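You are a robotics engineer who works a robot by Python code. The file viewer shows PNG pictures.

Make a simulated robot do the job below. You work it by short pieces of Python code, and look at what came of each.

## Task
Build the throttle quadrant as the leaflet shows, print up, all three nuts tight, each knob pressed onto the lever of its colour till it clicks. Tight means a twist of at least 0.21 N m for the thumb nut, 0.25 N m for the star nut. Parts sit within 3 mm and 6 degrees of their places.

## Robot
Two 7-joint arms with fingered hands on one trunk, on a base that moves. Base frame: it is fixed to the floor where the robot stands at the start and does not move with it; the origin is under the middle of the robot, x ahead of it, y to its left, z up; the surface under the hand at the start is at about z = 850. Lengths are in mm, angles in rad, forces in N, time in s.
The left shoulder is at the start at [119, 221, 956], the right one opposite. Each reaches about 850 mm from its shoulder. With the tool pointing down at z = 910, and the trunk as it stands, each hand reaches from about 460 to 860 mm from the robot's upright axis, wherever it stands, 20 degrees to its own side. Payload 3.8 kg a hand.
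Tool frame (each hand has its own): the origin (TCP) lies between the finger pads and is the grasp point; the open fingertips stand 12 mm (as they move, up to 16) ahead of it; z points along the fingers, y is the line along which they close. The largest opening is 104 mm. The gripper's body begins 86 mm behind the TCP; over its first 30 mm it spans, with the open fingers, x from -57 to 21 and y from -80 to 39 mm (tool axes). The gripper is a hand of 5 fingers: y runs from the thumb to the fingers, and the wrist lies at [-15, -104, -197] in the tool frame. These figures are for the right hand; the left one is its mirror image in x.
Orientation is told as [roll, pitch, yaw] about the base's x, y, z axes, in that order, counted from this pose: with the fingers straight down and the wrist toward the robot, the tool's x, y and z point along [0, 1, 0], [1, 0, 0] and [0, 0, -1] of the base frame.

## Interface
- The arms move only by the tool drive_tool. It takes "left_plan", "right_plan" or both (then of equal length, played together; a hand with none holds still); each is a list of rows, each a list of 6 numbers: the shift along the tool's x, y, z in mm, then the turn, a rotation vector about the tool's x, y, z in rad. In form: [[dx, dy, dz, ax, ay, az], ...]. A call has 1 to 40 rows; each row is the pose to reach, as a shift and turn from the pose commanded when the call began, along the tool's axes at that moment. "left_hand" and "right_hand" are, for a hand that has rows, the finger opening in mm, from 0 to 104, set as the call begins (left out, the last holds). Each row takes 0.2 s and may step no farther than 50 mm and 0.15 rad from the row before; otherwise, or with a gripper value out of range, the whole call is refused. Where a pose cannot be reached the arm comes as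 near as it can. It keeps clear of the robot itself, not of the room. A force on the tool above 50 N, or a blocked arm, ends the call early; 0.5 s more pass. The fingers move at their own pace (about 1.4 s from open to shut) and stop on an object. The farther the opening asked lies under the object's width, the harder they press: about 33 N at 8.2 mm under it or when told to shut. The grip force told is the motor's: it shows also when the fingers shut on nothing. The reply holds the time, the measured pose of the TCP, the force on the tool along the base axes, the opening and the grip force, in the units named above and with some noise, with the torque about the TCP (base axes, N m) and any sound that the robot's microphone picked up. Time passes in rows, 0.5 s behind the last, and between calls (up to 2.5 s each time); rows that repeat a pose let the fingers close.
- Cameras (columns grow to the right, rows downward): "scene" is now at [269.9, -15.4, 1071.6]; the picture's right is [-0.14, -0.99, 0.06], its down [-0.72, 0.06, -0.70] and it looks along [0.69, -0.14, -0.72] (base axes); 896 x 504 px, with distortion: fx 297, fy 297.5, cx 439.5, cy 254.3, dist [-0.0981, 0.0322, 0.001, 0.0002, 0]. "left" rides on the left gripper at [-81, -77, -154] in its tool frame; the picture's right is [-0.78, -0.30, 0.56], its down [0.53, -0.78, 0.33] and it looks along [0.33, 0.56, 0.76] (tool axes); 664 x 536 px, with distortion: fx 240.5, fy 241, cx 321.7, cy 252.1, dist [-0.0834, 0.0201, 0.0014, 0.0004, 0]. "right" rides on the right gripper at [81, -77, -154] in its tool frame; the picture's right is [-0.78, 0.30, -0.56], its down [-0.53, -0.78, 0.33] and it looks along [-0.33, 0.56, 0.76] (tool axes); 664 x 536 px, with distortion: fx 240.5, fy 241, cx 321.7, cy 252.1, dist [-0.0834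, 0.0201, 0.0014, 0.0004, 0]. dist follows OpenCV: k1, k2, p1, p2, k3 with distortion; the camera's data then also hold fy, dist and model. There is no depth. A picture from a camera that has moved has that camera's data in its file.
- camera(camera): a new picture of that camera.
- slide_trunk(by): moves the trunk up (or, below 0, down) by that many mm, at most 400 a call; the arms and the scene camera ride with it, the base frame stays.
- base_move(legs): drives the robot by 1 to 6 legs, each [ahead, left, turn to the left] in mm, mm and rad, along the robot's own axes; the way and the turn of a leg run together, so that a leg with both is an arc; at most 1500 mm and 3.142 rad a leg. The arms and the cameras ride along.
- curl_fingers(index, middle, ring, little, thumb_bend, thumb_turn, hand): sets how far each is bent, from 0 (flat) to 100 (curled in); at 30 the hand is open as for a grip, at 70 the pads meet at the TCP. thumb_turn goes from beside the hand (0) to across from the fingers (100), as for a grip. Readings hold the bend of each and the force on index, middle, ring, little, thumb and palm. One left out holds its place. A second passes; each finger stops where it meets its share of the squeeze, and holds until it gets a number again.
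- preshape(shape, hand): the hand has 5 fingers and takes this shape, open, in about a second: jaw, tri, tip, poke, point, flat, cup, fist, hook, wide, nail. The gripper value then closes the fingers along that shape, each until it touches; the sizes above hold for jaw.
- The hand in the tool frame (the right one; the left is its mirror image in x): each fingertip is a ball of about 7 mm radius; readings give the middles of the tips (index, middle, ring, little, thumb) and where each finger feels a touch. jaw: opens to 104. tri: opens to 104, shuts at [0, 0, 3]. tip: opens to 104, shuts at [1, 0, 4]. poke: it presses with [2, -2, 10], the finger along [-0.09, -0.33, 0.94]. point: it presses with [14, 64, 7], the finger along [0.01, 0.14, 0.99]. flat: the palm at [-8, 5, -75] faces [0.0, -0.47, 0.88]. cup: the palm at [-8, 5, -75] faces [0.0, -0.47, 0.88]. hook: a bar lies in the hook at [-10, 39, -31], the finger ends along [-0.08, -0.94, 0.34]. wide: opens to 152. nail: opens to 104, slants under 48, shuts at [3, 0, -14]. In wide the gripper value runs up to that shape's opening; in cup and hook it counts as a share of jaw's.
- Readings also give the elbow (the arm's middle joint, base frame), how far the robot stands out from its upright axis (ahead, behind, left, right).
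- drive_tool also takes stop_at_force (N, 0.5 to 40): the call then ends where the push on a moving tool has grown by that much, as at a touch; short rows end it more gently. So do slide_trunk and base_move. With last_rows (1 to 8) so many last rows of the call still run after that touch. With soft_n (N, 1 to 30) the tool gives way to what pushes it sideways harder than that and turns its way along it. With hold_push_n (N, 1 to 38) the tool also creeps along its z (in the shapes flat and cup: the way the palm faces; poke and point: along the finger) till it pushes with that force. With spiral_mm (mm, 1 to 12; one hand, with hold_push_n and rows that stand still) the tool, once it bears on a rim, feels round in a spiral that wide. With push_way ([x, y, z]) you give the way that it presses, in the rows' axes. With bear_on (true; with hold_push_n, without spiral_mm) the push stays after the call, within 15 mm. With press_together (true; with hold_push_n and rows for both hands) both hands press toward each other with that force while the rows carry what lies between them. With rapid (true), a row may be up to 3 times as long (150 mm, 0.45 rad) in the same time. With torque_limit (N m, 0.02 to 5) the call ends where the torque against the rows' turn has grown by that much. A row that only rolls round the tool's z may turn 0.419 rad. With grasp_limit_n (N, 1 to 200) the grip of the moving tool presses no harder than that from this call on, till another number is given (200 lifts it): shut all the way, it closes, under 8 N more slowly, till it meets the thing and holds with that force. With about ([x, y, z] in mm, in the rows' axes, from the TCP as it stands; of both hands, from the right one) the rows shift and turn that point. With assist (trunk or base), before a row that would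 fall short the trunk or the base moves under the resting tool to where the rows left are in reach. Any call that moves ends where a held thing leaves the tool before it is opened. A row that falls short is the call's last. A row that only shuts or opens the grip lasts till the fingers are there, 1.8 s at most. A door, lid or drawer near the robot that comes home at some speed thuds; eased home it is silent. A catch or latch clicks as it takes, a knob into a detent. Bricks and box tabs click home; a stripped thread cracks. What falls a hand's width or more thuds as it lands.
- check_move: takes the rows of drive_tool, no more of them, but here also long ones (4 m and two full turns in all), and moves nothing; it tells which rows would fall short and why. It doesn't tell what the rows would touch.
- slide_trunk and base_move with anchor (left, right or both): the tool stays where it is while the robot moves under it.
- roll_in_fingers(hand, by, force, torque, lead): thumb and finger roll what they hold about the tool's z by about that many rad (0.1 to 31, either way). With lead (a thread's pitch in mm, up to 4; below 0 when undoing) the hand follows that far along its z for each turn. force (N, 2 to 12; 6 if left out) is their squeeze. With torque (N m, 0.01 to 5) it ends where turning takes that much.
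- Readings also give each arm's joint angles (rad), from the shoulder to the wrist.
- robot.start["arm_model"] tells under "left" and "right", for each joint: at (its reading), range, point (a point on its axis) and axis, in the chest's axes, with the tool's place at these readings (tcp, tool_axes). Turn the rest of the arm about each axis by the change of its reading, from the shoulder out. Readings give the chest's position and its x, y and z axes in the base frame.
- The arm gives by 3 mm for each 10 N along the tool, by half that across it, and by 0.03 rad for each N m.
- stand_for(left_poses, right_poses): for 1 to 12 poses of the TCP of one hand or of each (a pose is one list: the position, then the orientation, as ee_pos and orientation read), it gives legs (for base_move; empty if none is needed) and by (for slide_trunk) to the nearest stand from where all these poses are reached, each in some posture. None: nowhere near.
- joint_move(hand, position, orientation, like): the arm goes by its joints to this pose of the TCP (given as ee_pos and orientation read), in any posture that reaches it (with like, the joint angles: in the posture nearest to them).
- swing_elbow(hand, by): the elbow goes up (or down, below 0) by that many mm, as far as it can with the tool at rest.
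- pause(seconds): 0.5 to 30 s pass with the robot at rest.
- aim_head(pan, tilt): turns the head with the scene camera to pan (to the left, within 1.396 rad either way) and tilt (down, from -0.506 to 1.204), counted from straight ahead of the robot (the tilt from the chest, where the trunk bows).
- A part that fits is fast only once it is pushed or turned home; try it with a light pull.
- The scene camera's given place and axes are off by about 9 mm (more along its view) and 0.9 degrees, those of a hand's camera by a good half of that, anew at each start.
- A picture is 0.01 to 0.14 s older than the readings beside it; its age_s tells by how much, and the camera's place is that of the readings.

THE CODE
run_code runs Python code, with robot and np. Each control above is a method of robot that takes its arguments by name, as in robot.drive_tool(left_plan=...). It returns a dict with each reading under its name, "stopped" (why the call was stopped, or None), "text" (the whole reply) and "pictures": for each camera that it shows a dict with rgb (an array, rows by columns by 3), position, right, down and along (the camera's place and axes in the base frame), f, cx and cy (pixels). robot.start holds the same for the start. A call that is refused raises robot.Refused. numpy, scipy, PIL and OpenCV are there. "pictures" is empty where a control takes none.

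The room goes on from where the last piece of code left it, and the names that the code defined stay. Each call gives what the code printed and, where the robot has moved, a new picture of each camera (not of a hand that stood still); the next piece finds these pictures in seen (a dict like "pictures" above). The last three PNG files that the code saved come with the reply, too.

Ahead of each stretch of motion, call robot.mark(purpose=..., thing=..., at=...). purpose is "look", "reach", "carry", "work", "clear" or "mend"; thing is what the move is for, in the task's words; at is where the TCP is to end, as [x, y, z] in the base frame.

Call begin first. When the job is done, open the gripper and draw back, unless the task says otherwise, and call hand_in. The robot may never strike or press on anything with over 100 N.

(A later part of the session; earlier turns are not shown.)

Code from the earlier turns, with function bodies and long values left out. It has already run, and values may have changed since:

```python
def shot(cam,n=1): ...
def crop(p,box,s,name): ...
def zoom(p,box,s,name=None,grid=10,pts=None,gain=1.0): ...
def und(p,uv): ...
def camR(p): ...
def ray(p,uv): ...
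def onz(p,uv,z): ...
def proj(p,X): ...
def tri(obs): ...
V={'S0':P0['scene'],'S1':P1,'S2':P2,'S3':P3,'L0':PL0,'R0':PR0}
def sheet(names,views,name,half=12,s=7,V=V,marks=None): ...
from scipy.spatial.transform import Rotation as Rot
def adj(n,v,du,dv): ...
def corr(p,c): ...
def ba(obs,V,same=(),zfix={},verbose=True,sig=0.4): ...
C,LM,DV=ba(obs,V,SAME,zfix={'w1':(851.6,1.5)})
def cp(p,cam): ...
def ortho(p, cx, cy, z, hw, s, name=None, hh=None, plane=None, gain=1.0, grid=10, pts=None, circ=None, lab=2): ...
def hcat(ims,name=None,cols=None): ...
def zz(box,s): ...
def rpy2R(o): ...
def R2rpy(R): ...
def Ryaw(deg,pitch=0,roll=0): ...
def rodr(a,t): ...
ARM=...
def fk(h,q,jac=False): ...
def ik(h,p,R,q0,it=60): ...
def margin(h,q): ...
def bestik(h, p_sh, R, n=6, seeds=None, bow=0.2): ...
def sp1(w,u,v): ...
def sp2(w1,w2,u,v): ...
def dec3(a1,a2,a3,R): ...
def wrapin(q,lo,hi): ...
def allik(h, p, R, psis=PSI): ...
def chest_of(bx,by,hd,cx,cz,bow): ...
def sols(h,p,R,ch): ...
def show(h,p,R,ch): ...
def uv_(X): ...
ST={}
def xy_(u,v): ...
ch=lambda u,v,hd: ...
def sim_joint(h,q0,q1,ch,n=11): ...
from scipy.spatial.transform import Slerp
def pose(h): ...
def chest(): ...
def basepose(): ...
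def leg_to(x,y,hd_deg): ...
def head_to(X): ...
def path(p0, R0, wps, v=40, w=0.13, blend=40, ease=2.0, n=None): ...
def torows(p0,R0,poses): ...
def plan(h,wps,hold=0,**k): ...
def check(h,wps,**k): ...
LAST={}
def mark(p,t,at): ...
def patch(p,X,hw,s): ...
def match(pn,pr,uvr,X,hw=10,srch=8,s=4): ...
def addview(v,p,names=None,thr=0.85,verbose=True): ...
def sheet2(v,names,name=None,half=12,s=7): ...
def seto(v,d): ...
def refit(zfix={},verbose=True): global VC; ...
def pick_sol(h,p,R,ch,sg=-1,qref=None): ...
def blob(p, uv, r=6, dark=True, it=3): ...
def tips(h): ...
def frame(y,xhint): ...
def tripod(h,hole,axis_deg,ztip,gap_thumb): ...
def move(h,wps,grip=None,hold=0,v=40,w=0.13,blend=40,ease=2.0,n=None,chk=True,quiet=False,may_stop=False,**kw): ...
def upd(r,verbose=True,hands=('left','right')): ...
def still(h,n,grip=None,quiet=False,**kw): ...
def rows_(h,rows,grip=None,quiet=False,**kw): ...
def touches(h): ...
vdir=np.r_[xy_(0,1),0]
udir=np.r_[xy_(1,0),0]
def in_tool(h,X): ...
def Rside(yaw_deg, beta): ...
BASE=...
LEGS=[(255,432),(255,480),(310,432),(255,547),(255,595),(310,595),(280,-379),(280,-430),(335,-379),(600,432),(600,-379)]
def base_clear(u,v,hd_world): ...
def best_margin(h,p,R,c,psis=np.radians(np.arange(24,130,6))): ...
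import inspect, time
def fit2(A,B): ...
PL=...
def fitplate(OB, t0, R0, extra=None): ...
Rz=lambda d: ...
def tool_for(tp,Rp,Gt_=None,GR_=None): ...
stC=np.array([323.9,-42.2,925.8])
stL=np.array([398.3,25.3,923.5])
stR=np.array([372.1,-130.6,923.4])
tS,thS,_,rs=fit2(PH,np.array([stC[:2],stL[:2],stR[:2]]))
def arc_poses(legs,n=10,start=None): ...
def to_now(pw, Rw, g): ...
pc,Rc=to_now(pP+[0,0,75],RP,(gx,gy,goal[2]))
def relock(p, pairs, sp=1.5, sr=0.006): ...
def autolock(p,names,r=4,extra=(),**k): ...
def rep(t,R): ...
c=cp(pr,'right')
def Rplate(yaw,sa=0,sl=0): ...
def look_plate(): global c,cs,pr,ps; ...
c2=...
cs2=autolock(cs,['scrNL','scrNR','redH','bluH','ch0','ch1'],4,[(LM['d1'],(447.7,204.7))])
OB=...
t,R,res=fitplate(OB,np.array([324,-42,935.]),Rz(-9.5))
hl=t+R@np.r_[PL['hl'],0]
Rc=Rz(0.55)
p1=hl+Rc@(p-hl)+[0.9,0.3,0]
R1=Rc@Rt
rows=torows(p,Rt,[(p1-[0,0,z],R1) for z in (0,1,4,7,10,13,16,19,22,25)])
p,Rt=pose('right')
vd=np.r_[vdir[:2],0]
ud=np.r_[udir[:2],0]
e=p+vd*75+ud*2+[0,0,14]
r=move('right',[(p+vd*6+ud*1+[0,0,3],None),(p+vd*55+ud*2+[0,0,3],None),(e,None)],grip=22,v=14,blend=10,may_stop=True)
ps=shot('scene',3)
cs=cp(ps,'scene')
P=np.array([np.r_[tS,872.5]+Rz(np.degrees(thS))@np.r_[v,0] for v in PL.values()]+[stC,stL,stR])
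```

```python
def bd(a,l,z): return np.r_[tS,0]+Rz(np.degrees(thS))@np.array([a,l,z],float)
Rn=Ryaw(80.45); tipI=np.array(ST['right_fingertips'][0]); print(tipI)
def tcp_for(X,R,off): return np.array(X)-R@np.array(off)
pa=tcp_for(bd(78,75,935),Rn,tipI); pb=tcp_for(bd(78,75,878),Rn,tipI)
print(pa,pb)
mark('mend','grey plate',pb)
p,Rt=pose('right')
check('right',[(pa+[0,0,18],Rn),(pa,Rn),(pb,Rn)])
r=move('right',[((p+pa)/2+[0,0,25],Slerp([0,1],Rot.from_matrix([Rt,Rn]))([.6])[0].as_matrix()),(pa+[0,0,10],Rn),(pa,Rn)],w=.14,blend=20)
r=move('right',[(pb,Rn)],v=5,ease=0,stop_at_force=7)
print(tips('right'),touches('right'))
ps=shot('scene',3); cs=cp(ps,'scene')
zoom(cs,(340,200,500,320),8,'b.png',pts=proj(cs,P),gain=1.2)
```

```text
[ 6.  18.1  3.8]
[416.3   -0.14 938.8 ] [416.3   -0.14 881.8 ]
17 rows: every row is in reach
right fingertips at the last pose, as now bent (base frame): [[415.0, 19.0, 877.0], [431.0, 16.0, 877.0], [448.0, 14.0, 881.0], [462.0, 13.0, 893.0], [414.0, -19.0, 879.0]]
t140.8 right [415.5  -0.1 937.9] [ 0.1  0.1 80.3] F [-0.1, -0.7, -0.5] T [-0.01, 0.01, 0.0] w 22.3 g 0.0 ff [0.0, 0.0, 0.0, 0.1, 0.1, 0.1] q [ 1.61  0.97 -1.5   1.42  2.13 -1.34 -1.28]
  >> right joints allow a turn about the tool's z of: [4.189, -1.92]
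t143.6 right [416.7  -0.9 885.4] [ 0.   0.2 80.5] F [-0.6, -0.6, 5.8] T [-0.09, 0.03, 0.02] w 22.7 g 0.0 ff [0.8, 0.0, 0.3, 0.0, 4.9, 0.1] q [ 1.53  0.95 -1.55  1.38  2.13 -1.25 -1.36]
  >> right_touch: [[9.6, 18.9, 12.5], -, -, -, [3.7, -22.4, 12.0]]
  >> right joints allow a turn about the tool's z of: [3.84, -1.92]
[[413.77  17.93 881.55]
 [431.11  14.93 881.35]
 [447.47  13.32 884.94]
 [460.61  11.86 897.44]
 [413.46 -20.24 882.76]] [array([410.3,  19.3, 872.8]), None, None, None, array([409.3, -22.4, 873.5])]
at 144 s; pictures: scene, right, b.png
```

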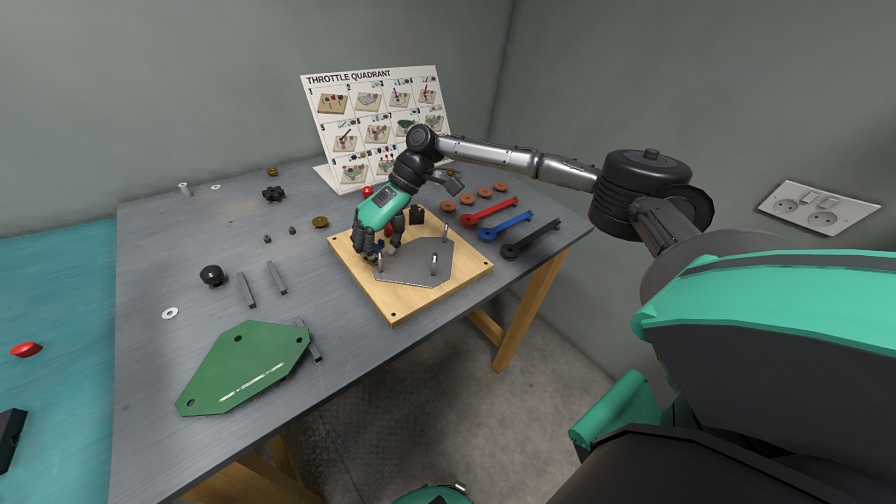

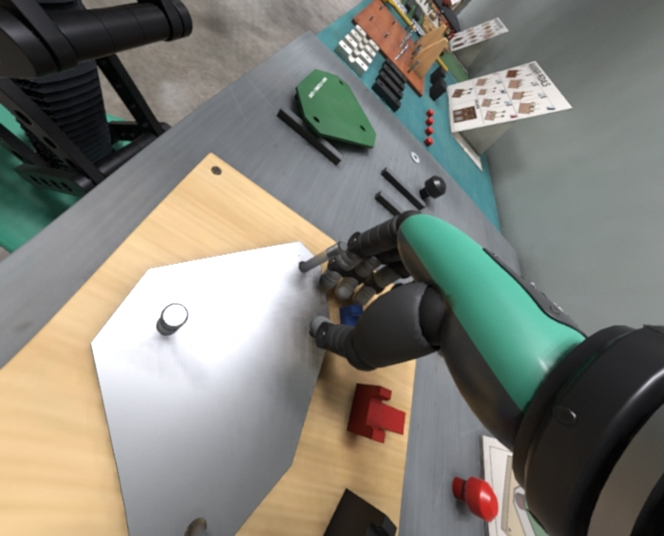

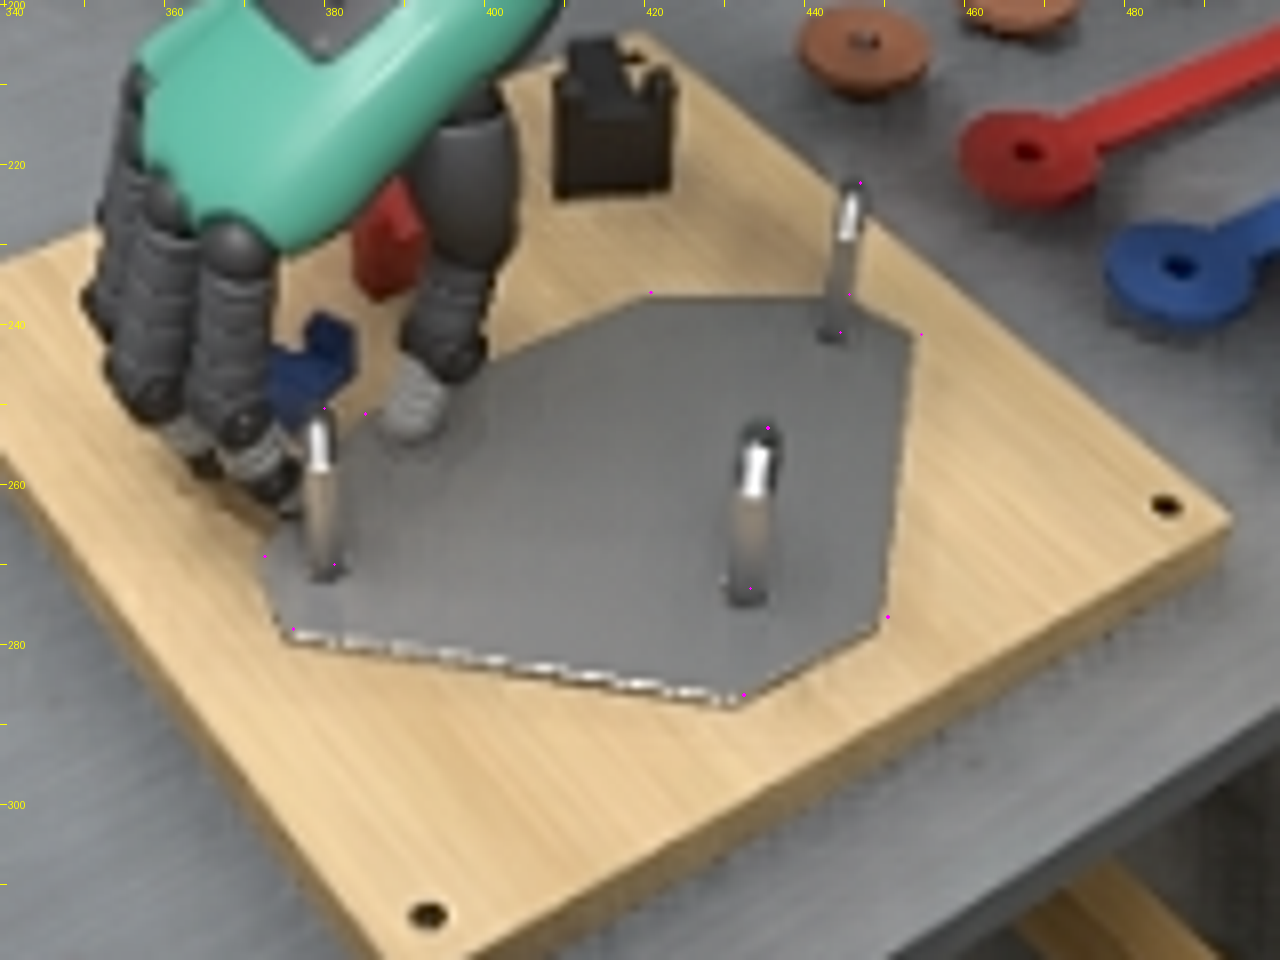

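```python
def d2(deg): return np.array([np.cos(np.radians(deg)),np.sin(np.radians(deg)),0])
C0=np.r_[tS,0]
PS={'d1':(LM['d1'],-9.5),'d4':(LM['d4'],-9.5),'blu':(LM['bluH']+33*d2(-99.5),-9.5),'blk':(LM['blkH']+55*d2(-99.5),-9.5),'red':(LM['redH']+55*d2(-99.5),-9.5),
 'pd':(C0+[0,0,885],20),'pdh':(C0+[0,0,950],20),'pblu':(C0+33*d2(14.45)+[0,0,885],104.5),'pbluh':(C0+33*d2(14.45)+[0,0,950],104.5),'pblk':(C0+55*d2(-33.5)+[0,0,905],56.5),'sp1':(LM['sp1'],0),'stR':(stR,20)}
psis=np.radians(np.arange(24,130,12))
t0=time.time(); res=[]
for u in (-240,-190,-140,-90):
  for v in (-100,0,100,200):
    for hd in (-40,-25,-10,5):
        c_=ch(u,v,hd); ms={}
        for k,(X,y) in PS.items():
            ms[k]=best_margin('right',X,Ryaw(y),c_,psis)[0]
            if ms[k]<0.1: break
        else: res.append((min(ms.values()),u,v,hd,{k:round(float(x),2) for k,x in ms.items()}))
res.sort(key=lambda x:-x[0])
for x in res[:15]: print(x)
print(time.time()-t0)
print(robot.start['arm_model']['right'])
```

```text
(np.float64(0.1369730482728082), -140, 100, 5, {'d1': 0.82, 'd4': 1.01, 'blu': 0.32, 'blk': 0.14, 'red': 0.59, 'pd': 0.17, 'pdh': 0.14, 'pblu': 0.75, 'pbluh': 0.67, 'pblk': 0.54, 'sp1': 0.74, 'stR': 0.37})
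(np.float64(0.12107015426545553), -90, 100, -10, {'d1': 0.83, 'd4': 1.21, 'blu': 0.32, 'blk': 0.12, 'red': 0.59, 'pd': 0.21, 'pdh': 0.17, 'pblu': 0.74, 'pbluh': 0.66, 'pblk': 0.57, 'sp1': 0.73, 'stR': 0.39})
2.8934803009033203
{'at': [2.52305, 0.85259, -1.04999, 1.45438, -1.69314, 2.00992, -2.58291], 'range': [[-1.15192, 2.96706], [-0.40143, 2.56563], [-2.56563, 2.56563], [0.03491, 2.51327], [-2.86234, 2.86234], [-2.00713, 2.00713], [-3.00197, 3.00197]], 'point': [[39.6, -152.1, 0.1], [39.6, -221.1, 0.1], [73.0, -287.1, 47.1], [150.1, -424.1, 181.0], [163.3, -397.8, 286.0], [167.2, -290.9, 481.7], [214.7, -290.9, 454.1]], 'axis': [[0.0, -1.0, 0.0], [0.8149, 0.0, -0.5796], [0.3814, -0.7529, 0.5363], [-0.924, -0.3275, 0.1974], [0.0175, 0.4795, 0.8774], [-0.2663, 0.848, -0.4581], [0.8648, 0.0004, -0.5021]], 'slides': [False, False, False, False, False, False, False], 'tcp': [340.0, -275.8, 340.6], 'tool_axes': [[-0.0002, 1.0, 0.0003], [0.9214, 0.0001, 0.3885], [0.3885, 0.0004, -0.9214]]}
at 144 s; pictures: none, as the robot has not moved
```

```python
psis=np.radians(np.arange(0,170,10))
for st in [(-190,0,-10),(-190,100,-10),(-240,100,-10),(-150,200,-10),(-150,200,-25),(-120,150,0)]:
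    c_=ch(*st); print(st)
    for k,(X,y) in PS.items():
        m,q=best_margin('right',X,Ryaw(y),c_,psis); print('   ',k,round(m,2),None if q is None else q.round(2))
```

```text
(-190, 0, -10)
    d1 0.94 [ 1.52  0.54 -1.57  1.15  1.03 -0.92  0.79]
    d4 0.92 [ 1.51  0.8  -1.55  0.96  1.4  -0.77  0.22]
    blu 0.64 [ 1.73  0.99 -1.89  1.87  0.88 -0.94  1.17]
    blk 0.36 [ 1.84  1.2  -2.04  2.15  0.79 -0.96  1.24]
    red 0.94 [ 1.49  0.89 -1.56  1.57  0.95 -0.95  0.88]
    pd 0.71 [ 1.69  0.54 -1.79  1.8   0.98 -0.93  0.98]
    pdh 0.68 [ 1.8   0.56 -1.72  1.83  1.13 -1.01  0.91]
    pblu 0.59 [ 1.56  0.19 -1.57  0.88  2.13 -1.32 -1.42]
    pbluh 0.61 [ 1.66  0.21 -1.54  0.93  2.15 -1.39 -1.34]
    pblk 0.93 [ 1.58  0.53 -1.57  1.42  1.69 -0.88 -0.35]
    sp1 -1 None
    stR 0.85 [ 1.6   0.69 -1.56  1.66  1.16 -0.96  0.57]
(-190, 100, -10)
    d1 1.09 [ 1.39  0.7  -1.34  1.13  1.04 -0.91  0.51]
    d4 0.48 [ 1.63  0.7  -1.96  0.51  2.15 -0.7  -0.36]
    blu 0.7 [ 1.4   1.21 -1.5   1.82  0.96 -0.89  0.8 ]
    blk 0.45 [ 1.    1.45 -1.14  2.06  0.92 -0.88  0.81]
    red 1.03 [ 1.47  1.04 -1.53  1.49  1.11 -0.83  0.61]
    pd 0.59 [ 1.74  0.84 -1.85  1.93  1.05 -0.82  0.8 ]
    pdh 0.55 [ 1.87  0.86 -1.81  1.96  1.22 -0.91  0.73]
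    pblu 0.63 [ 1.56  0.44 -1.57  1.04  2.14 -1.37 -1.5 ]
    pbluh 0.56 [ 1.67  0.46 -1.56  1.08  2.18 -1.45 -1.43]
    pblk 1.0 [ 1.58  0.76 -1.57  1.48  1.82 -0.91 -0.56]
    sp1 -1 None
    stR 0.81 [ 1.61  0.93 -1.57  1.7   1.31 -0.89  0.33]
(-240, 100, -10)
    d1 0.63 [ 1.6   0.45 -1.76  0.67  1.52 -0.73  0.3 ]
    d4 -1 None
    blu 0.92 [ 1.46  1.06 -1.53  1.59  1.04 -0.87  0.71]
    blk 0.64 [ 1.33  1.31 -1.43  1.87  0.98 -0.87  0.76]
    red 1.12 [ 1.34  0.85 -1.29  1.21  1.1  -0.89  0.42]
    pd 0.8 [ 1.53  0.76 -1.58  1.71  1.1  -0.89  0.58]
    pdh 0.77 [ 1.84  0.76 -1.79  1.74  1.31 -0.87  0.59]
    pblu 0.43 [ 1.61  0.14 -1.74  0.46  2.34 -1.51 -1.75]
    pbluh 0.45 [ 1.72  0.19 -1.74  0.56  2.36 -1.56 -1.66]
    pblk 0.96 [ 1.47  0.59 -1.36  1.18  1.76 -1.05 -0.7 ]
    sp1 -1 None
    stR 1.03 [ 1.45  0.77 -1.33  1.45  1.29 -0.98  0.16]
(-150, 200, -10)
    d1 1.13 [ 1.3   0.95 -1.25  1.24  1.16 -0.87  0.34]
    d4 -1 None
    blu 0.7 [ 0.99  1.45 -1.09  1.81  1.14 -0.78  0.5 ]
    blk 0.51 [ 1.01  1.72 -1.23  2.01  1.19 -0.62  0.51]
    red 1.02 [ 1.37  1.26 -1.44  1.49  1.29 -0.76  0.32]
    pd 0.41 [ 1.89  1.18 -2.03  2.11  1.13 -0.72  0.59]
    pdh 0.37 [ 2.13  1.2  -2.09  2.14  1.34 -0.81  0.52]
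    pblu 0.61 [ 1.55  0.77 -1.57  1.32  2.14 -1.4  -1.55]
    pbluh 0.54 [ 1.68  0.79 -1.58  1.35  2.21 -1.47 -1.48]
    pblk 0.87 [ 1.57  1.06 -1.57  1.64  1.92 -0.95 -0.74]
    sp1 -1 None
    stR 0.69 [ 1.62  1.23 -1.59  1.82  1.47 -0.84  0.09]
(-150, 200, -25)
    d1 0.77 [ 1.61  0.43 -1.76  0.81  1.58 -0.71  0.15]
    d4 -1 None
    blu 0.93 [ 1.47  1.01 -1.54  1.58  1.19 -0.8   0.43]
    blk 0.7 [ 1.37  1.26 -1.47  1.82  1.18 -0.78  0.41]
    red 1.15 [ 1.36  0.78 -1.32  1.19  1.25 -0.86  0.17]
    pd 0.64 [ 1.73  0.79 -1.83  1.87  1.25 -0.73  0.45]
    pdh 0.61 [ 1.86  0.81 -1.79  1.9   1.4  -0.83  0.4 ]
    pblu 0.54 [ 1.64  0.27 -1.75  0.9   2.3  -1.46 -1.73]
    pbluh 0.47 [ 1.75  0.29 -1.73  0.94  2.34 -1.53 -1.66]
    pblk 0.9 [ 1.58  0.61 -1.57  1.34  1.96 -1.02 -0.85]
    sp1 -1 None
    stR 0.96 [ 1.61  0.78 -1.57  1.56  1.52 -0.87 -0.01]
(-120, 150, 0)
    d1 0.86 [ 1.32  1.32 -1.4   1.65  1.06 -0.84  0.69]
    d4 1.09 [ 1.15  1.39 -1.2   1.13  1.66 -0.73 -0.17]
    blu 0.38 [ 0.61  1.86 -0.95  2.13  0.97 -0.57  0.96]
    blk 0.22 [ 0.71  2.11 -1.2   2.29  0.82 -0.38  1.09]
    red 0.01 [ 2.45  1.66 -2.56  1.86  1.1  -0.79  0.58]
    pd 0.15 [ 2.22  1.36 -2.4   2.36  0.9  -0.8   0.9 ]
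    pdh 0.11 [ 1.74  1.46 -1.66  2.4   1.13 -1.01  0.72]
    pblu 0.76 [ 1.51  1.07 -1.55  1.68  2.1  -1.24 -1.36]
    pbluh 0.68 [ 1.7   1.09 -1.61  1.71  2.18 -1.32 -1.29]
    pblk 0.55 [ 1.51  1.35 -1.53  1.96  1.77 -0.86 -0.49]
    sp1 0.59 [ 1.62  0.84 -1.78  0.62  1.96 -0.75 -0.33]
    stR 0.38 [ 1.61  1.52 -1.6   2.13  1.29 -0.85  0.35]
at 144 s; pictures: none, as the robot has not moved
```

```python
psis=np.radians(np.arange(10,140,10))
PS['pd']=(C0+[0,0,885],40); PS['pdh']=(C0+[0,0,950],40)
res=[]
for u in (-200,-170,-140,-110):
  for v in (0,50,100,150,200):
    for hd in (-30,-20,-10,0):
        c_=ch(u,v,hd); ms={}
        for k,(X,y) in PS.items():
            ms[k]=best_margin('right',X,Ryaw(y),c_,psis)[0]
            if ms[k]<0.1: break
        else: res.append((round(float(min(ms.values())),2),u,v,hd,{k:round(float(x),2) for k,x in ms.items()}))
res.sort(key=lambda x:-x[0])
for x in res[:15]: print(x)
```

```text
(0.18, -140, 100, 0, {'d1': 0.9, 'd4': 1.17, 'blu': 0.37, 'blk': 0.18, 'red': 0.65, 'pd': 0.33, 'pdh': 0.3, 'pblu': 0.77, 'pbluh': 0.7, 'pblk': 0.62, 'sp1': 0.53, 'stR': 0.43})
(0.18, -110, 100, -10, {'d1': 0.93, 'd4': 1.17, 'blu': 0.39, 'blk': 0.18, 'red': 0.67, 'pd': 0.36, 'pdh': 0.33, 'pblu': 0.77, 'pbluh': 0.7, 'pblk': 0.65, 'sp1': 0.44, 'stR': 0.46})
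(0.18, -110, 150, 0, {'d1': 0.82, 'd4': 1.15, 'blu': 0.35, 'blk': 0.19, 'red': 0.62, 'pd': 0.21, 'pdh': 0.18, 'pblu': 0.77, 'pbluh': 0.68, 'pblk': 0.51, 'sp1': 0.71, 'stR': 0.34})
(0.15, -110, 200, 0, {'d1': 0.9, 'd4': 0.91, 'blu': 0.46, 'blk': 0.32, 'red': 0.73, 'pd': 0.15, 'pdh': 0.2, 'pblu': 0.71, 'pbluh': 0.64, 'pblk': 0.55, 'sp1': 0.4, 'stR': 0.4})
at 144 s; pictures: none, as the robot has not moved
```

```python
print(robot.start.get('chest position'),robot.start.get('chest axes'))
print(BASE, np.array(LEGS))
def chz(u,v,hd,cz):
    s=(1165.3-cz)/(1165.3-971.4); return chest_of(*xy_(u,v),hd,6+s*76.5,cz,0.1266+s*0.272)
```

```text
[82.5, 0.1, 971.0] [[0.9215, 0.0, -0.3883], [0.0, 1.0, 0.0], [0.3883, 0.0, 0.9215]]
[[ 250.    0.]
 [ 248.   60.]
 [ 230.  170.]
 [ 200.  235.]
 [ 150.  305.]
 [  88.  275.]
 [-326.  110.]
 [-326. -110.]
 [  88. -275.]
 [ 150. -305.]
 [ 200. -235.]
 [ 230. -170.]
 [ 248.  -60.]] [[ 255  432]
 [ 255  480]
 [ 310  432]
 [ 255  547]
 [ 255  595]
 [ 310  595]
 [ 280 -379]
 [ 280 -430]
 [ 335 -379]
 [ 600  432]
 [ 600 -379]]
at 144 s; pictures: none, as the robot has not moved
```

```python
print(np.round(ST['left_joint angles'],2), ARM['left']['rng'].round(2).tolist())
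def bm(h,X,yaws,c_,psis=np.radians(np.arange(20,140,20)),pitch=0):
    best=(-1,None,None)
    for y in yaws:
        m,q=best_margin(h,X,Ryaw(y,pitch),c_,psis)
        if m>best[0]: best=(round(float(m),2),y,q)
    return best
t0=time.time(); res=[]
for u in (20,70,110):
  for v in (100,200,300,400):
    for hd in (-70,-55,-40,-25):
        bc=base_clear(u,v,hd)
        if bc<25: continue
        for cz in (1000,1080,1165):
            c_=chz(u,v,hd,cz); ms={}
            for k in ('w2','sp2','tn2'):
                ms[k]=bm('left',LM[k]+[0,0,5],(0,25,-25),c_)[:2]
                if ms[k][0]<0.15: break
            else:
                for k,X in(('stC',stC),('stL',stL),('stR',stR)):
                    ms[k]=bm('left',X,range(-180,-20,30),c_)[:2]
                ms['Rsp1']=bm('right',LM['sp1'],(-30,0,30),c_)[:2]
                for k,X in(('RstC',stC),('RstR',stR)):
                    ms[k]=bm('right',X,range(-60,130,30),c_)[:2]
                res.append((min(ms[k][0] for k in('w2','sp2','tn2','stL')),u,v,hd,cz,round(bc),ms))
res.sort(key=lambda x:-x[0])
for x in res[:25]: print(x)
print(time.time()-t0)
```

```text
[ 1.85  1.02 -1.3   2.05  1.28 -1.55  1.  ] [[-1.15, 2.97], [-0.4, 2.57], [-2.57, 2.57], [0.03, 2.51], [-2.86, 2.86], [-2.01, 2.01], [-3.0, 3.0]]
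(0.45, 20, 300, -70, 1165, 27, {'w2': (0.69, 0), 'sp2': (0.77, 25), 'tn2': (0.45, -25), 'stC': (0.6, -180), 'stL': (0.49, -180), 'stR': (0.81, -150), 'Rsp1': (-1, None), 'RstC': (0.72, 30), 'RstR': (0.63, 0)})
(0.42, 110, 200, -40, 1165, 28, {'w2': (0.95, 0), 'sp2': (1.03, -25), 'tn2': (0.81, -25), 'stC': (0.55, -180), 'stL': (0.42, -180), 'stR': (0.74, -150), 'Rsp1': (0.93, 0), 'RstC': (0.46, 120), 'RstR': (0.62, 90)})
(0.4, 70, 200, -40, 1080, 34, {'w2': (0.9, 0), 'sp2': (0.96, -25), 'tn2': (0.81, -25), 'stC': (0.51, -180), 'stL': (0.4, -180), 'stR': (0.71, -150), 'Rsp1': (0.9, 0), 'RstC': (0.5, 120), 'RstR': (0.5, 90)})
(0.37, 20, 300, -70, 1080, 27, {'w2': (0.94, 0), 'sp2': (0.88, 0), 'tn2': (0.85, -25), 'stC': (0.48, -180), 'stL': (0.37, -180), 'stR': (0.67, -150), 'Rsp1': (-1, None), 'RstC': (0.73, 30), 'RstR': (0.68, 0)})
(0.37, 70, 200, -40, 1000, 34, {'w2': (0.8, -25), 'sp2': (0.78, -25), 'tn2': (0.84, -25), 'stC': (0.5, -180), 'stL': (0.37, -180), 'stR': (0.68, -150), 'Rsp1': (0.82, 0), 'RstC': (0.38, 120), 'RstR': (0.43, 60)})
(0.35, 20, 200, -40, 1000, 41, {'w2': (0.69, 0), 'sp2': (0.74, 0), 'tn2': (0.49, -25), 'stC': (0.48, -180), 'stL': (0.35, -150), 'stR': (0.66, -150), 'Rsp1': (0.78, -30), 'RstC': (0.5, 90), 'RstR': (0.58, 60)})
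(0.33, 70, 100, -25, 1000, 79, {'w2': (0.79, 0), 'sp2': (0.8, 0), 'tn2': (0.74, 0), 'stC': (0.42, -180), 'stL': (0.33, -180), 'stR': (0.6, -150), 'Rsp1': (0.82, 30), 'RstC': (0.29, 120), 'RstR': (0.35, 120)})
(0.32, 20, 200, -55, 1080, 84, {'w2': (0.82, 0), 'sp2': (0.85, 0), 'tn2': (0.76, -25), 'stC': (0.38, -180), 'stL': (0.32, -180), 'stR': (0.57, -150), 'Rsp1': (-1, None), 'RstC': (0.61, 90), 'RstR': (0.68, 30)})
(0.3, 20, 200, -55, 1000, 84, {'w2': (0.87, -25), 'sp2': (0.65, 0), 'tn2': (0.79, -25), 'stC': (0.35, -180), 'stL': (0.3, -180), 'stR': (0.53, -150), 'Rsp1': (0.1, -30), 'RstC': (0.55, 60), 'RstR': (0.67, 60)})
(0.3, 70, 100, -25, 1080, 79, {'w2': (0.42, 0), 'sp2': (0.55, 0), 'tn2': (0.3, -25), 'stC': (0.42, -180), 'stL': (0.39, -180), 'stR': (0.63, -150), 'Rsp1': (0.92, 30), 'RstC': (0.3, 120), 'RstR': (0.49, 120)})
(0.3, 110, 100, -25, 1165, 81, {'w2': (0.4, 0), 'sp2': (0.62, 0), 'tn2': (0.3, -25), 'stC': (0.42, -180), 'stL': (0.38, -180), 'stR': (0.64, -180), 'Rsp1': (1.04, 30), 'RstC': (0.25, 120), 'RstR': (0.46, 120)})
(0.3, 110, 200, -40, 1080, 28, {'w2': (1.04, -25), 'sp2': (1.01, -25), 'tn2': (0.92, -25), 'stC': (0.44, -180), 'stL': (0.3, -180), 'stR': (0.63, -150), 'Rsp1': (0.95, 0), 'RstC': (0.35, 120), 'RstR': (0.49, 90)})
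(0.29, 70, 200, -55, 1165, 64, {'w2': (0.97, 0), 'sp2': (1.02, 0), 'tn2': (0.9, -25), 'stC': (0.39, -180), 'stL': (0.29, -180), 'stR': (0.62, -180), 'Rsp1': (-1, None), 'RstC': (0.66, 90), 'RstR': (0.76, 60)})
(0.29, 110, 200, -40, 1000, 28, {'w2': (0.75, -25), 'sp2': (0.75, -25), 'tn2': (0.79, -25), 'stC': (0.44, -180), 'stL': (0.29, -180), 'stR': (0.6, -150), 'Rsp1': (0.81, 0), 'RstC': (0.34, 120), 'RstR': (0.38, 90)})
(0.28, 70, 100, -40, 1165, 133, {'w2': (0.56, 0), 'sp2': (0.68, 0), 'tn2': (0.62, 0), 'stC': (0.3, -180), 'stL': (0.28, -180), 'stR': (0.63, -180), 'Rsp1': (0.74, 0), 'RstC': (0.63, 120), 'RstR': (0.67, 90)})
(0.27, 20, 100, -40, 1000, 141, {'w2': (0.67, 0), 'sp2': (0.6, 0), 'tn2': (0.76, 0), 'stC': (0.3, -180), 'stL': (0.27, -180), 'stR': (0.48, -150), 'Rsp1': (0.73, 0), 'RstC': (0.52, 90), 'RstR': (0.56, 90)})
(0.27, 20, 300, -70, 1000, 27, {'w2': (0.88, -25), 'sp2': (0.8, -25), 'tn2': (0.79, -25), 'stC': (0.45, -180), 'stL': (0.27, -180), 'stR': (0.63, -150), 'Rsp1': (-1, None), 'RstC': (0.7, 30), 'RstR': (0.67, 0)})
(0.27, 110, 100, -25, 1080, 81, {'w2': (0.92, 0), 'sp2': (0.93, 0), 'tn2': (0.89, -25), 'stC': (0.33, -180), 'stL': (0.27, -180), 'stR': (0.6, -180), 'Rsp1': (0.87, 30), 'RstC': (0.15, 120), 'RstR': (0.35, 120)})
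(0.26, 110, 100, -25, 1000, 81, {'w2': (0.9, -25), 'sp2': (0.77, -25), 'tn2': (0.83, -25), 'stC': (0.34, -180), 'stL': (0.26, -180), 'stR': (0.51, -150), 'Rsp1': (0.78, 30), 'RstC': (0.16, 120), 'RstR': (0.32, 120)})
(0.24, 20, 200, -70, 1165, 105, {'w2': (0.74, 0), 'sp2': (0.83, 0), 'tn2': (0.77, 0), 'stC': (0.27, -180), 'stL': (0.24, -180), 'stR': (0.6, -180), 'Rsp1': (-1, None), 'RstC': (0.61, 30), 'RstR': (0.55, 0)})
(0.19, 110, 200, -55, 1165, 48, {'w2': (0.96, 0), 'sp2': (0.92, -25), 'tn2': (1.05, -25), 'stC': (0.32, -180), 'stL': (0.19, -180), 'stR': (0.66, -180), 'Rsp1': (0.44, -30), 'RstC': (0.54, 120), 'RstR': (0.68, 60)})
(0.18, 70, 200, -55, 1080, 64, {'w2': (1.08, -25), 'sp2': (0.93, -25), 'tn2': (0.98, -25), 'stC': (0.28, -180), 'stL': (0.18, -180), 'stR': (0.54, -180), 'Rsp1': (0.39, -30), 'RstC': (0.58, 90), 'RstR': (0.68, 60)})
(0.17, 70, 200, -55, 1000, 64, {'w2': (0.67, 0), 'sp2': (0.82, -25), 'tn2': (0.71, -25), 'stC': (0.27, -180), 'stL': (0.17, -180), 'stR': (0.45, -180), 'Rsp1': (0.47, -30), 'RstC': (0.55, 90), 'RstR': (0.65, 60)})
(0.16, 70, 100, -40, 1000, 133, {'w2': (0.85, -25), 'sp2': (0.82, -25), 'tn2': (0.79, -25), 'stC': (0.19, -180), 'stL': (0.16, -180), 'stR': (0.45, -180), 'Rsp1': (0.83, 0), 'RstC': (0.48, 120), 'RstR': (0.55, 90)})
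(0.16, 70, 100, -40, 1080, 133, {'w2': (0.95, 0), 'sp2': (0.96, 0), 'tn2': (0.98, -25), 'stC': (0.19, -180), 'stL': (0.16, -180), 'stR': (0.54, -180), 'Rsp1': (0.86, 0), 'RstC': (0.53, 120), 'RstR': (0.57, 90)})
13.065053939819336
at 144 s; pictures: none, as the robot has not moved
```

```python
res=[]
ps_=np.radians(np.arange(10,140,15))
for u in (20,50,80,110):
  for v in (120,160,200,240,280):
    for hd in (-65,-55,-45,-35):
        bc=base_clear(u,v,hd)
        if bc<25: continue
        for cz in (1165,):
            c_=chz(u,v,hd,cz); ms={}
            for k in ('w2','sp2','tn2'):
                ms[k]=bm('left',LM[k]+[0,0,5],(0,25,-25),c_)[0]
                if ms[k]<0.2: break
            else:
                ms['LstL']=bm('left',stL,range(-180,-100,30),c_)[0]
                for k,(X,y) in PS.items():
                    ms[k]=bm('right',X,(y,) if k in('blu','blk','red','pblu','pbluh','pblk') else (-30,0,30,60,90),c_,ps_)[0]
                res.append((min(ms.values()),u,v,hd,cz,round(bc),ms))
res.sort(key=lambda x:-x[0])
for x in res[:12]: print(x)
```

```text
(0.29, 80, 200, -45, 1165, 44, {'w2': 0.82, 'sp2': 0.98, 'tn2': 0.68, 'LstL': 0.42, 'd1': 1.01, 'd4': 1.11, 'blu': 0.41, 'blk': 0.29, 'red': 0.68, 'pd': 0.52, 'pdh': 0.49, 'pblu': 0.72, 'pbluh': 0.64, 'pblk': 0.48, 'sp1': 0.65, 'stR': 0.67})
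(0.26, 50, 160, -45, 1165, 90, {'w2': 0.46, 'sp2': 0.67, 'tn2': 0.31, 'LstL': 0.4, 'd1': 0.94, 'd4': 1.02, 'blu': 0.42, 'blk': 0.26, 'red': 0.69, 'pd': 0.61, 'pdh': 0.58, 'pblu': 0.72, 'pbluh': 0.66, 'pblk': 0.57, 'sp1': 0.49, 'stR': 0.69})
(0.21, 80, 200, -55, 1165, 60, {'w2': 1.02, 'sp2': 1.0, 'tn2': 0.98, 'LstL': 0.27, 'd1': 0.83, 'd4': 0.78, 'blu': 0.57, 'blk': 0.43, 'red': 0.85, 'pd': 0.67, 'pdh': 0.64, 'pblu': 0.64, 'pbluh': 0.57, 'pblk': 0.64, 'sp1': 0.21, 'stR': 0.8})
(0.19, 110, 200, -55, 1165, 48, {'w2': 0.96, 'sp2': 0.92, 'tn2': 1.05, 'LstL': 0.19, 'd1': 0.93, 'd4': 0.9, 'blu': 0.47, 'blk': 0.35, 'red': 0.74, 'pd': 0.55, 'pdh': 0.52, 'pblu': 0.68, 'pbluh': 0.6, 'pblk': 0.53, 'sp1': 0.45, 'stR': 0.68})
(0.18, 80, 160, -45, 1165, 83, {'w2': 0.85, 'sp2': 0.97, 'tn2': 0.79, 'LstL': 0.31, 'd1': 1.0, 'd4': 1.09, 'blu': 0.32, 'blk': 0.18, 'red': 0.59, 'pd': 0.49, 'pdh': 0.46, 'pblu': 0.71, 'pbluh': 0.68, 'pblk': 0.45, 'sp1': 0.64, 'stR': 0.7})
(0.17, 50, 120, -45, 1165, 129, {'w2': 0.45, 'sp2': 0.61, 'tn2': 0.5, 'LstL': 0.31, 'd1': 0.88, 'd4': 1.03, 'blu': 0.35, 'blk': 0.17, 'red': 0.62, 'pd': 0.6, 'pdh': 0.57, 'pblu': 0.63, 'pbluh': 0.64, 'pblk': 0.55, 'sp1': 0.48, 'stR': 0.71})
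(0.17, 80, 160, -55, 1165, 97, {'w2': 1.05, 'sp2': 0.8, 'tn2': 1.04, 'LstL': 0.17, 'd1': 0.8, 'd4': 0.83, 'blu': 0.47, 'blk': 0.32, 'red': 0.75, 'pd': 0.64, 'pdh': 0.61, 'pblu': 0.57, 'pbluh': 0.58, 'pblk': 0.6, 'sp1': 0.28, 'stR': 0.74})
(0.09, 80, 120, -45, 1165, 122, {'w2': 0.84, 'sp2': 0.93, 'tn2': 0.86, 'LstL': 0.22, 'd1': 0.94, 'd4': 1.12, 'blu': 0.25, 'blk': 0.09, 'red': 0.51, 'pd': 0.48, 'pdh': 0.45, 'pblu': 0.7, 'pbluh': 0.68, 'pblk': 0.43, 'sp1': 0.64, 'stR': 0.73})
(0.09, 110, 160, -55, 1165, 84, {'w2': 0.74, 'sp2': 0.9, 'tn2': 1.07, 'LstL': 0.09, 'd1': 0.86, 'd4': 0.94, 'blu': 0.38, 'blk': 0.24, 'red': 0.64, 'pd': 0.52, 'pdh': 0.49, 'pblu': 0.65, 'pbluh': 0.65, 'pblk': 0.48, 'sp1': 0.46, 'stR': 0.68})
(0.01, 110, 120, -45, 1165, 115, {'w2': 1.04, 'sp2': 1.04, 'tn2': 1.09, 'LstL': 0.13, 'd1': 0.82, 'd4': 1.09, 'blu': 0.16, 'blk': 0.01, 'red': 0.4, 'pd': 0.36, 'pdh': 0.33, 'pblu': 0.58, 'pbluh': 0.55, 'pblk': 0.31, 'sp1': 0.76, 'stR': 0.62})
(-1, 20, 120, -65, 1165, 167, {'w2': 0.57, 'sp2': 0.6, 'tn2': 0.8, 'LstL': 0.15, 'd1': 0.28, 'd4': -1, 'blu': 0.77, 'blk': 0.56, 'red': 0.6, 'pd': 0.56, 'pdh': 0.54, 'pblu': 0.08, 'pbluh': 0.09, 'pblk': 0.38, 'sp1': -1, 'stR': 0.54})
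(-1, 20, 160, -65, 1165, 134, {'w2': 0.64, 'sp2': 0.71, 'tn2': 0.74, 'LstL': 0.22, 'd1': 0.29, 'd4': -1, 'blu': 0.84, 'blk': 0.65, 'red': 0.62, 'pd': 0.59, 'pdh': 0.56, 'pblu': 0.14, 'pbluh': 0.15, 'pblk': 0.44, 'sp1': -1, 'stR': 0.61})
at 144 s; pictures: none, as the robot has not moved
```

```python
goal=(65,185,-48); gx,gy=xy_(goal[0],goal[1]); leg=leg_to(gx,gy,goal[2]); print(leg)
cl=[]
for q,h_ in arc_poses([leg]):
    u_,v_=uv_(np.r_[q,0]); cl.append(round(base_clear(u_,v_,np.degrees(h_))))
print(cl); assert min(cl)>35
pc,Rc=to_now(LM['d1']+[-45,-55,105],Ryaw(45),(gx,gy,goal[2])); print(pc,np.degrees(R2rpy(Rc)))
p,Rt=pose('right')
mark('clear','grey plate',pc)
r=move('right',[(p+[0,0,70],None),(pc,Rc)],v=30,blend=25)
mark('reach','brown disc',LM['d1']+[-45,-55,105])
r=robot.base_move(legs=[leg]); LAST['r']=r; upd(r); print(r['stopped'],basepose(),uv_(np.r_[basepose()[0],0]))
print(head_to([380,-130,880]))
r=robot.aim_head(**head_to([380,-130,880])); LAST['r']=r; upd(r,False)
```

```text
[199.80301567556876, -90.14934097433823, -0.5919789705211699]
[70, 45, 24, 4, -15, -32, -8, 20, 45, 68]
Traceback (most recent call last):
  File "code93", line 6, in <module>
    print(cl); assert min(cl)>35
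                      ^^^^^^^^^^
AssertionError
at 144 s; pictures: none, as the robot has not moved
```

```python
def leg_between(b,hd,x,y,hd_deg):
    th=np.radians(hd_deg)-hd; d=np.array([x,y])-b
    d=np.array([[np.cos(hd),np.sin(hd)],[-np.sin(hd),np.cos(hd)]])@d
    if abs(th)>1e-4:
        Vm=np.array([[np.sin(th),-(1-np.cos(th))],[1-np.cos(th),np.sin(th)]])/th; d=np.linalg.solve(Vm,d)
    return [float(d[0]),float(d[1]),float(th)]
def legs_via(stands):
    b,hd=basepose(); L=[]
    for u_,v_,h_ in stands:
        x,y=xy_(u_,v_); L.append(leg_between(b,hd,x,y,h_)); b,hd=np.array([x,y]),np.radians(h_)
    cl=[round(base_clear(*uv_(np.r_[q,0]),np.degrees(h_))) for q,h_ in arc_poses(L,8)]
    return L,cl
for via in [(-45,200,-35),(-40,190,-30),(-30,190,-40),(-60,220,-40),(-10,170,-35)]:
    L,cl=legs_via([via,goal]); print(via,np.round(L,2).tolist(),cl)
```

```text
(-45, 200, -35) [[75.86, -125.22, -0.37], [101.49, 45.58, -0.23]] [82, 70, 63, 57, 50, 47, 43, 40, 32, 38, 45, 52, 58, 62, 65, 68]
(-40, 190, -30) [[77.23, -136.81, -0.28], [94.28, 47.47, -0.31]] [83, 73, 65, 61, 55, 53, 51, 48, 31, 27, 37, 46, 54, 60, 65, 68]
(-30, 190, -40) [[98.95, -127.22, -0.45], [81.23, 49.66, -0.14]] [78, 62, 53, 43, 35, 28, 25, 55, 58, 61, 64, 66, 67, 68, 68, 68]
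(-60, 220, -40) [[61.0, -107.46, -0.45], [122.98, 41.88, -0.14]] [83, 71, 64, 57, 51, 47, 41, 40, 36, 41, 47, 53, 58, 62, 65, 68]
(-10, 170, -35) [[117.66, -145.25, -0.37], [55.82, 52.53, -0.23]] [77, 61, 51, 40, 33, 26, 22, 51, 56, 60, 63, 66, 67, 68, 68, 68]
at 144 s; pictures: none, as the robot has not moved
```

```python
goal=(65,175,-48); gx,gy=xy_(goal[0],goal[1])
L,cl=legs_via([(-50,165,-33),goal]); print(np.round(L,2).tolist(),cl); assert min(cl)>50
pc,Rc=to_now(LM['d1']+[-45,-55,105],Ryaw(45),(gx,gy,goal[2])); print(pc,np.degrees(R2rpy(Rc)))
p,Rt=pose('right')
mark('clear','grey plate',pc)
r=move('right',[(p+[0,0,70],None),(pc,Rc)],v=30,blend=25)
mark('reach','brown disc',LM['d1']+[-45,-55,105])
r=robot.base_move(legs=L); LAST['r']=r; upd(r); print(r['stopped'],basepose(),uv_(np.r_[basepose()[0],0]))
print(head_to([380,-130,880]))
r=robot.aim_head(**head_to([380,-130,880])); LAST['r']=r; upd(r,False)
```

```text
[[77.22, -161.72, -0.33], [93.75, 67.91, -0.26]] [83, 72, 68, 63, 61, 60, 58, 66, 58, 59, 65, 70, 74, 76, 78, 78]
[506.44 141.76 970.71] [ 0.    0.   78.92]
t146.2 right [507.5 141.5 967.2] [-0.2 -0.1 79. ] F [0.4, 0.3, -0.8] T [-0.02, -0.01, -0.01] w 22.5 g 0.1 ff [0.0, 0.0, 0.1, 0.0, 0.0, 0.1] q [ 1.71  0.54 -1.55  1.18  2.12 -1.24 -1.07]
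  >> right joints allow a turn about the tool's z of: [3.665, -0.698]
t149.4 left [ 549.7  -85.5 1104.9] [  0.1   0.  -48.2] F [0.6, -0.3, 0.8] T [0.01, -0.04, 0.03] w 103.7 g 0.0 ff [0.1, 0.1, 0.1, 0.1, 0.1, 0.0] q [ 1.86  1.02 -1.3   2.05  1.28 -1.56  1.  ]
t149.4 right [ 419.9 -310.5  970.1] [-0.3 -0.1 45. ] F [0.0, 0.1, 0.9] T [0.0, 0.01, -0.01] w 22.5 g 0.1 ff [0.0, 0.0, 0.1, 0.0, 0.0, 0.1] q [ 1.7   0.54 -1.55  1.18  2.12 -1.24 -1.07]
None (array([ 89.1, 162.1]), np.float64(-0.8389549996768133)) [ 60.97 174.64]
{'pan': 0.06754131753321194, 'tilt': 0.8655390593421898}
at 151 s; pictures: scene, right, left
```

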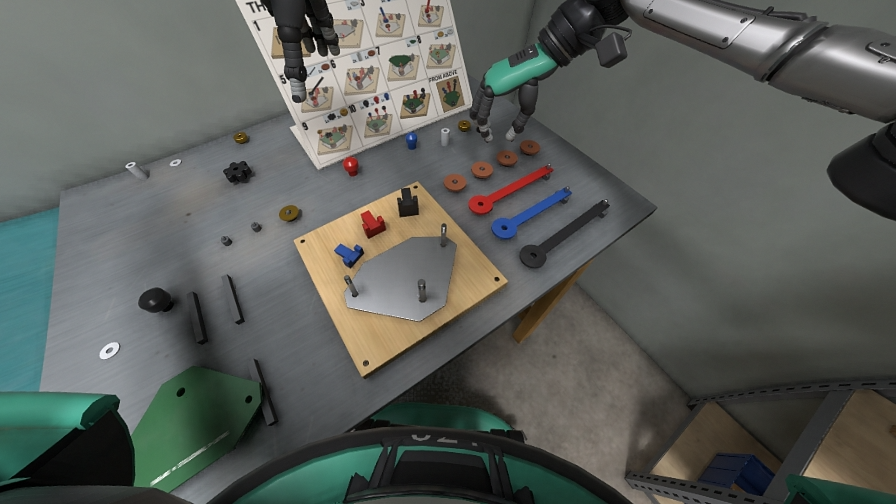

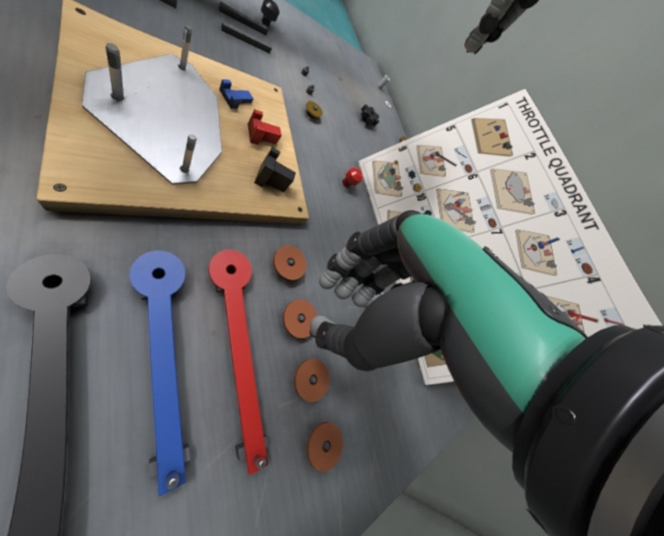

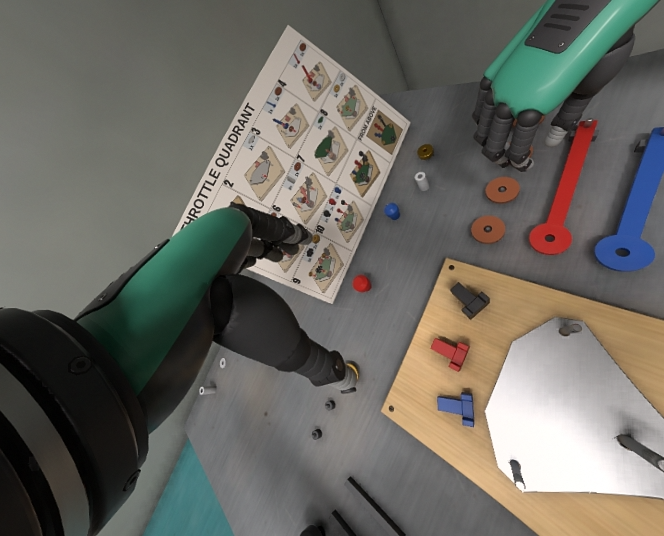

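```python
def shots(n=3,cams=('scene','right','left')):
    return {k:cp(shot(k,n),k) for k in cams}
S=shots()
P=np.array([v for k,v in LM.items() if not k.startswith('gh')])
zoom(S['right'],(0,0,400,500),3,'a.png',pts=proj(S['right'],P)); zoom(S['scene'],(280,110,620,390),4,'b.png',pts=proj(S['scene'],P)); zoom(S['left'],(330,110,664,520),3,'c.png',pts=proj(S['left'],P))
print(list(V.keys()))
```

```text
['S0', 'S1', 'S2', 'S3', 'L0', 'R0', 'S4', 'S5', 'R2', 'R3', 'R4']
at 151 s; pictures: a.png, b.png, c.png
```

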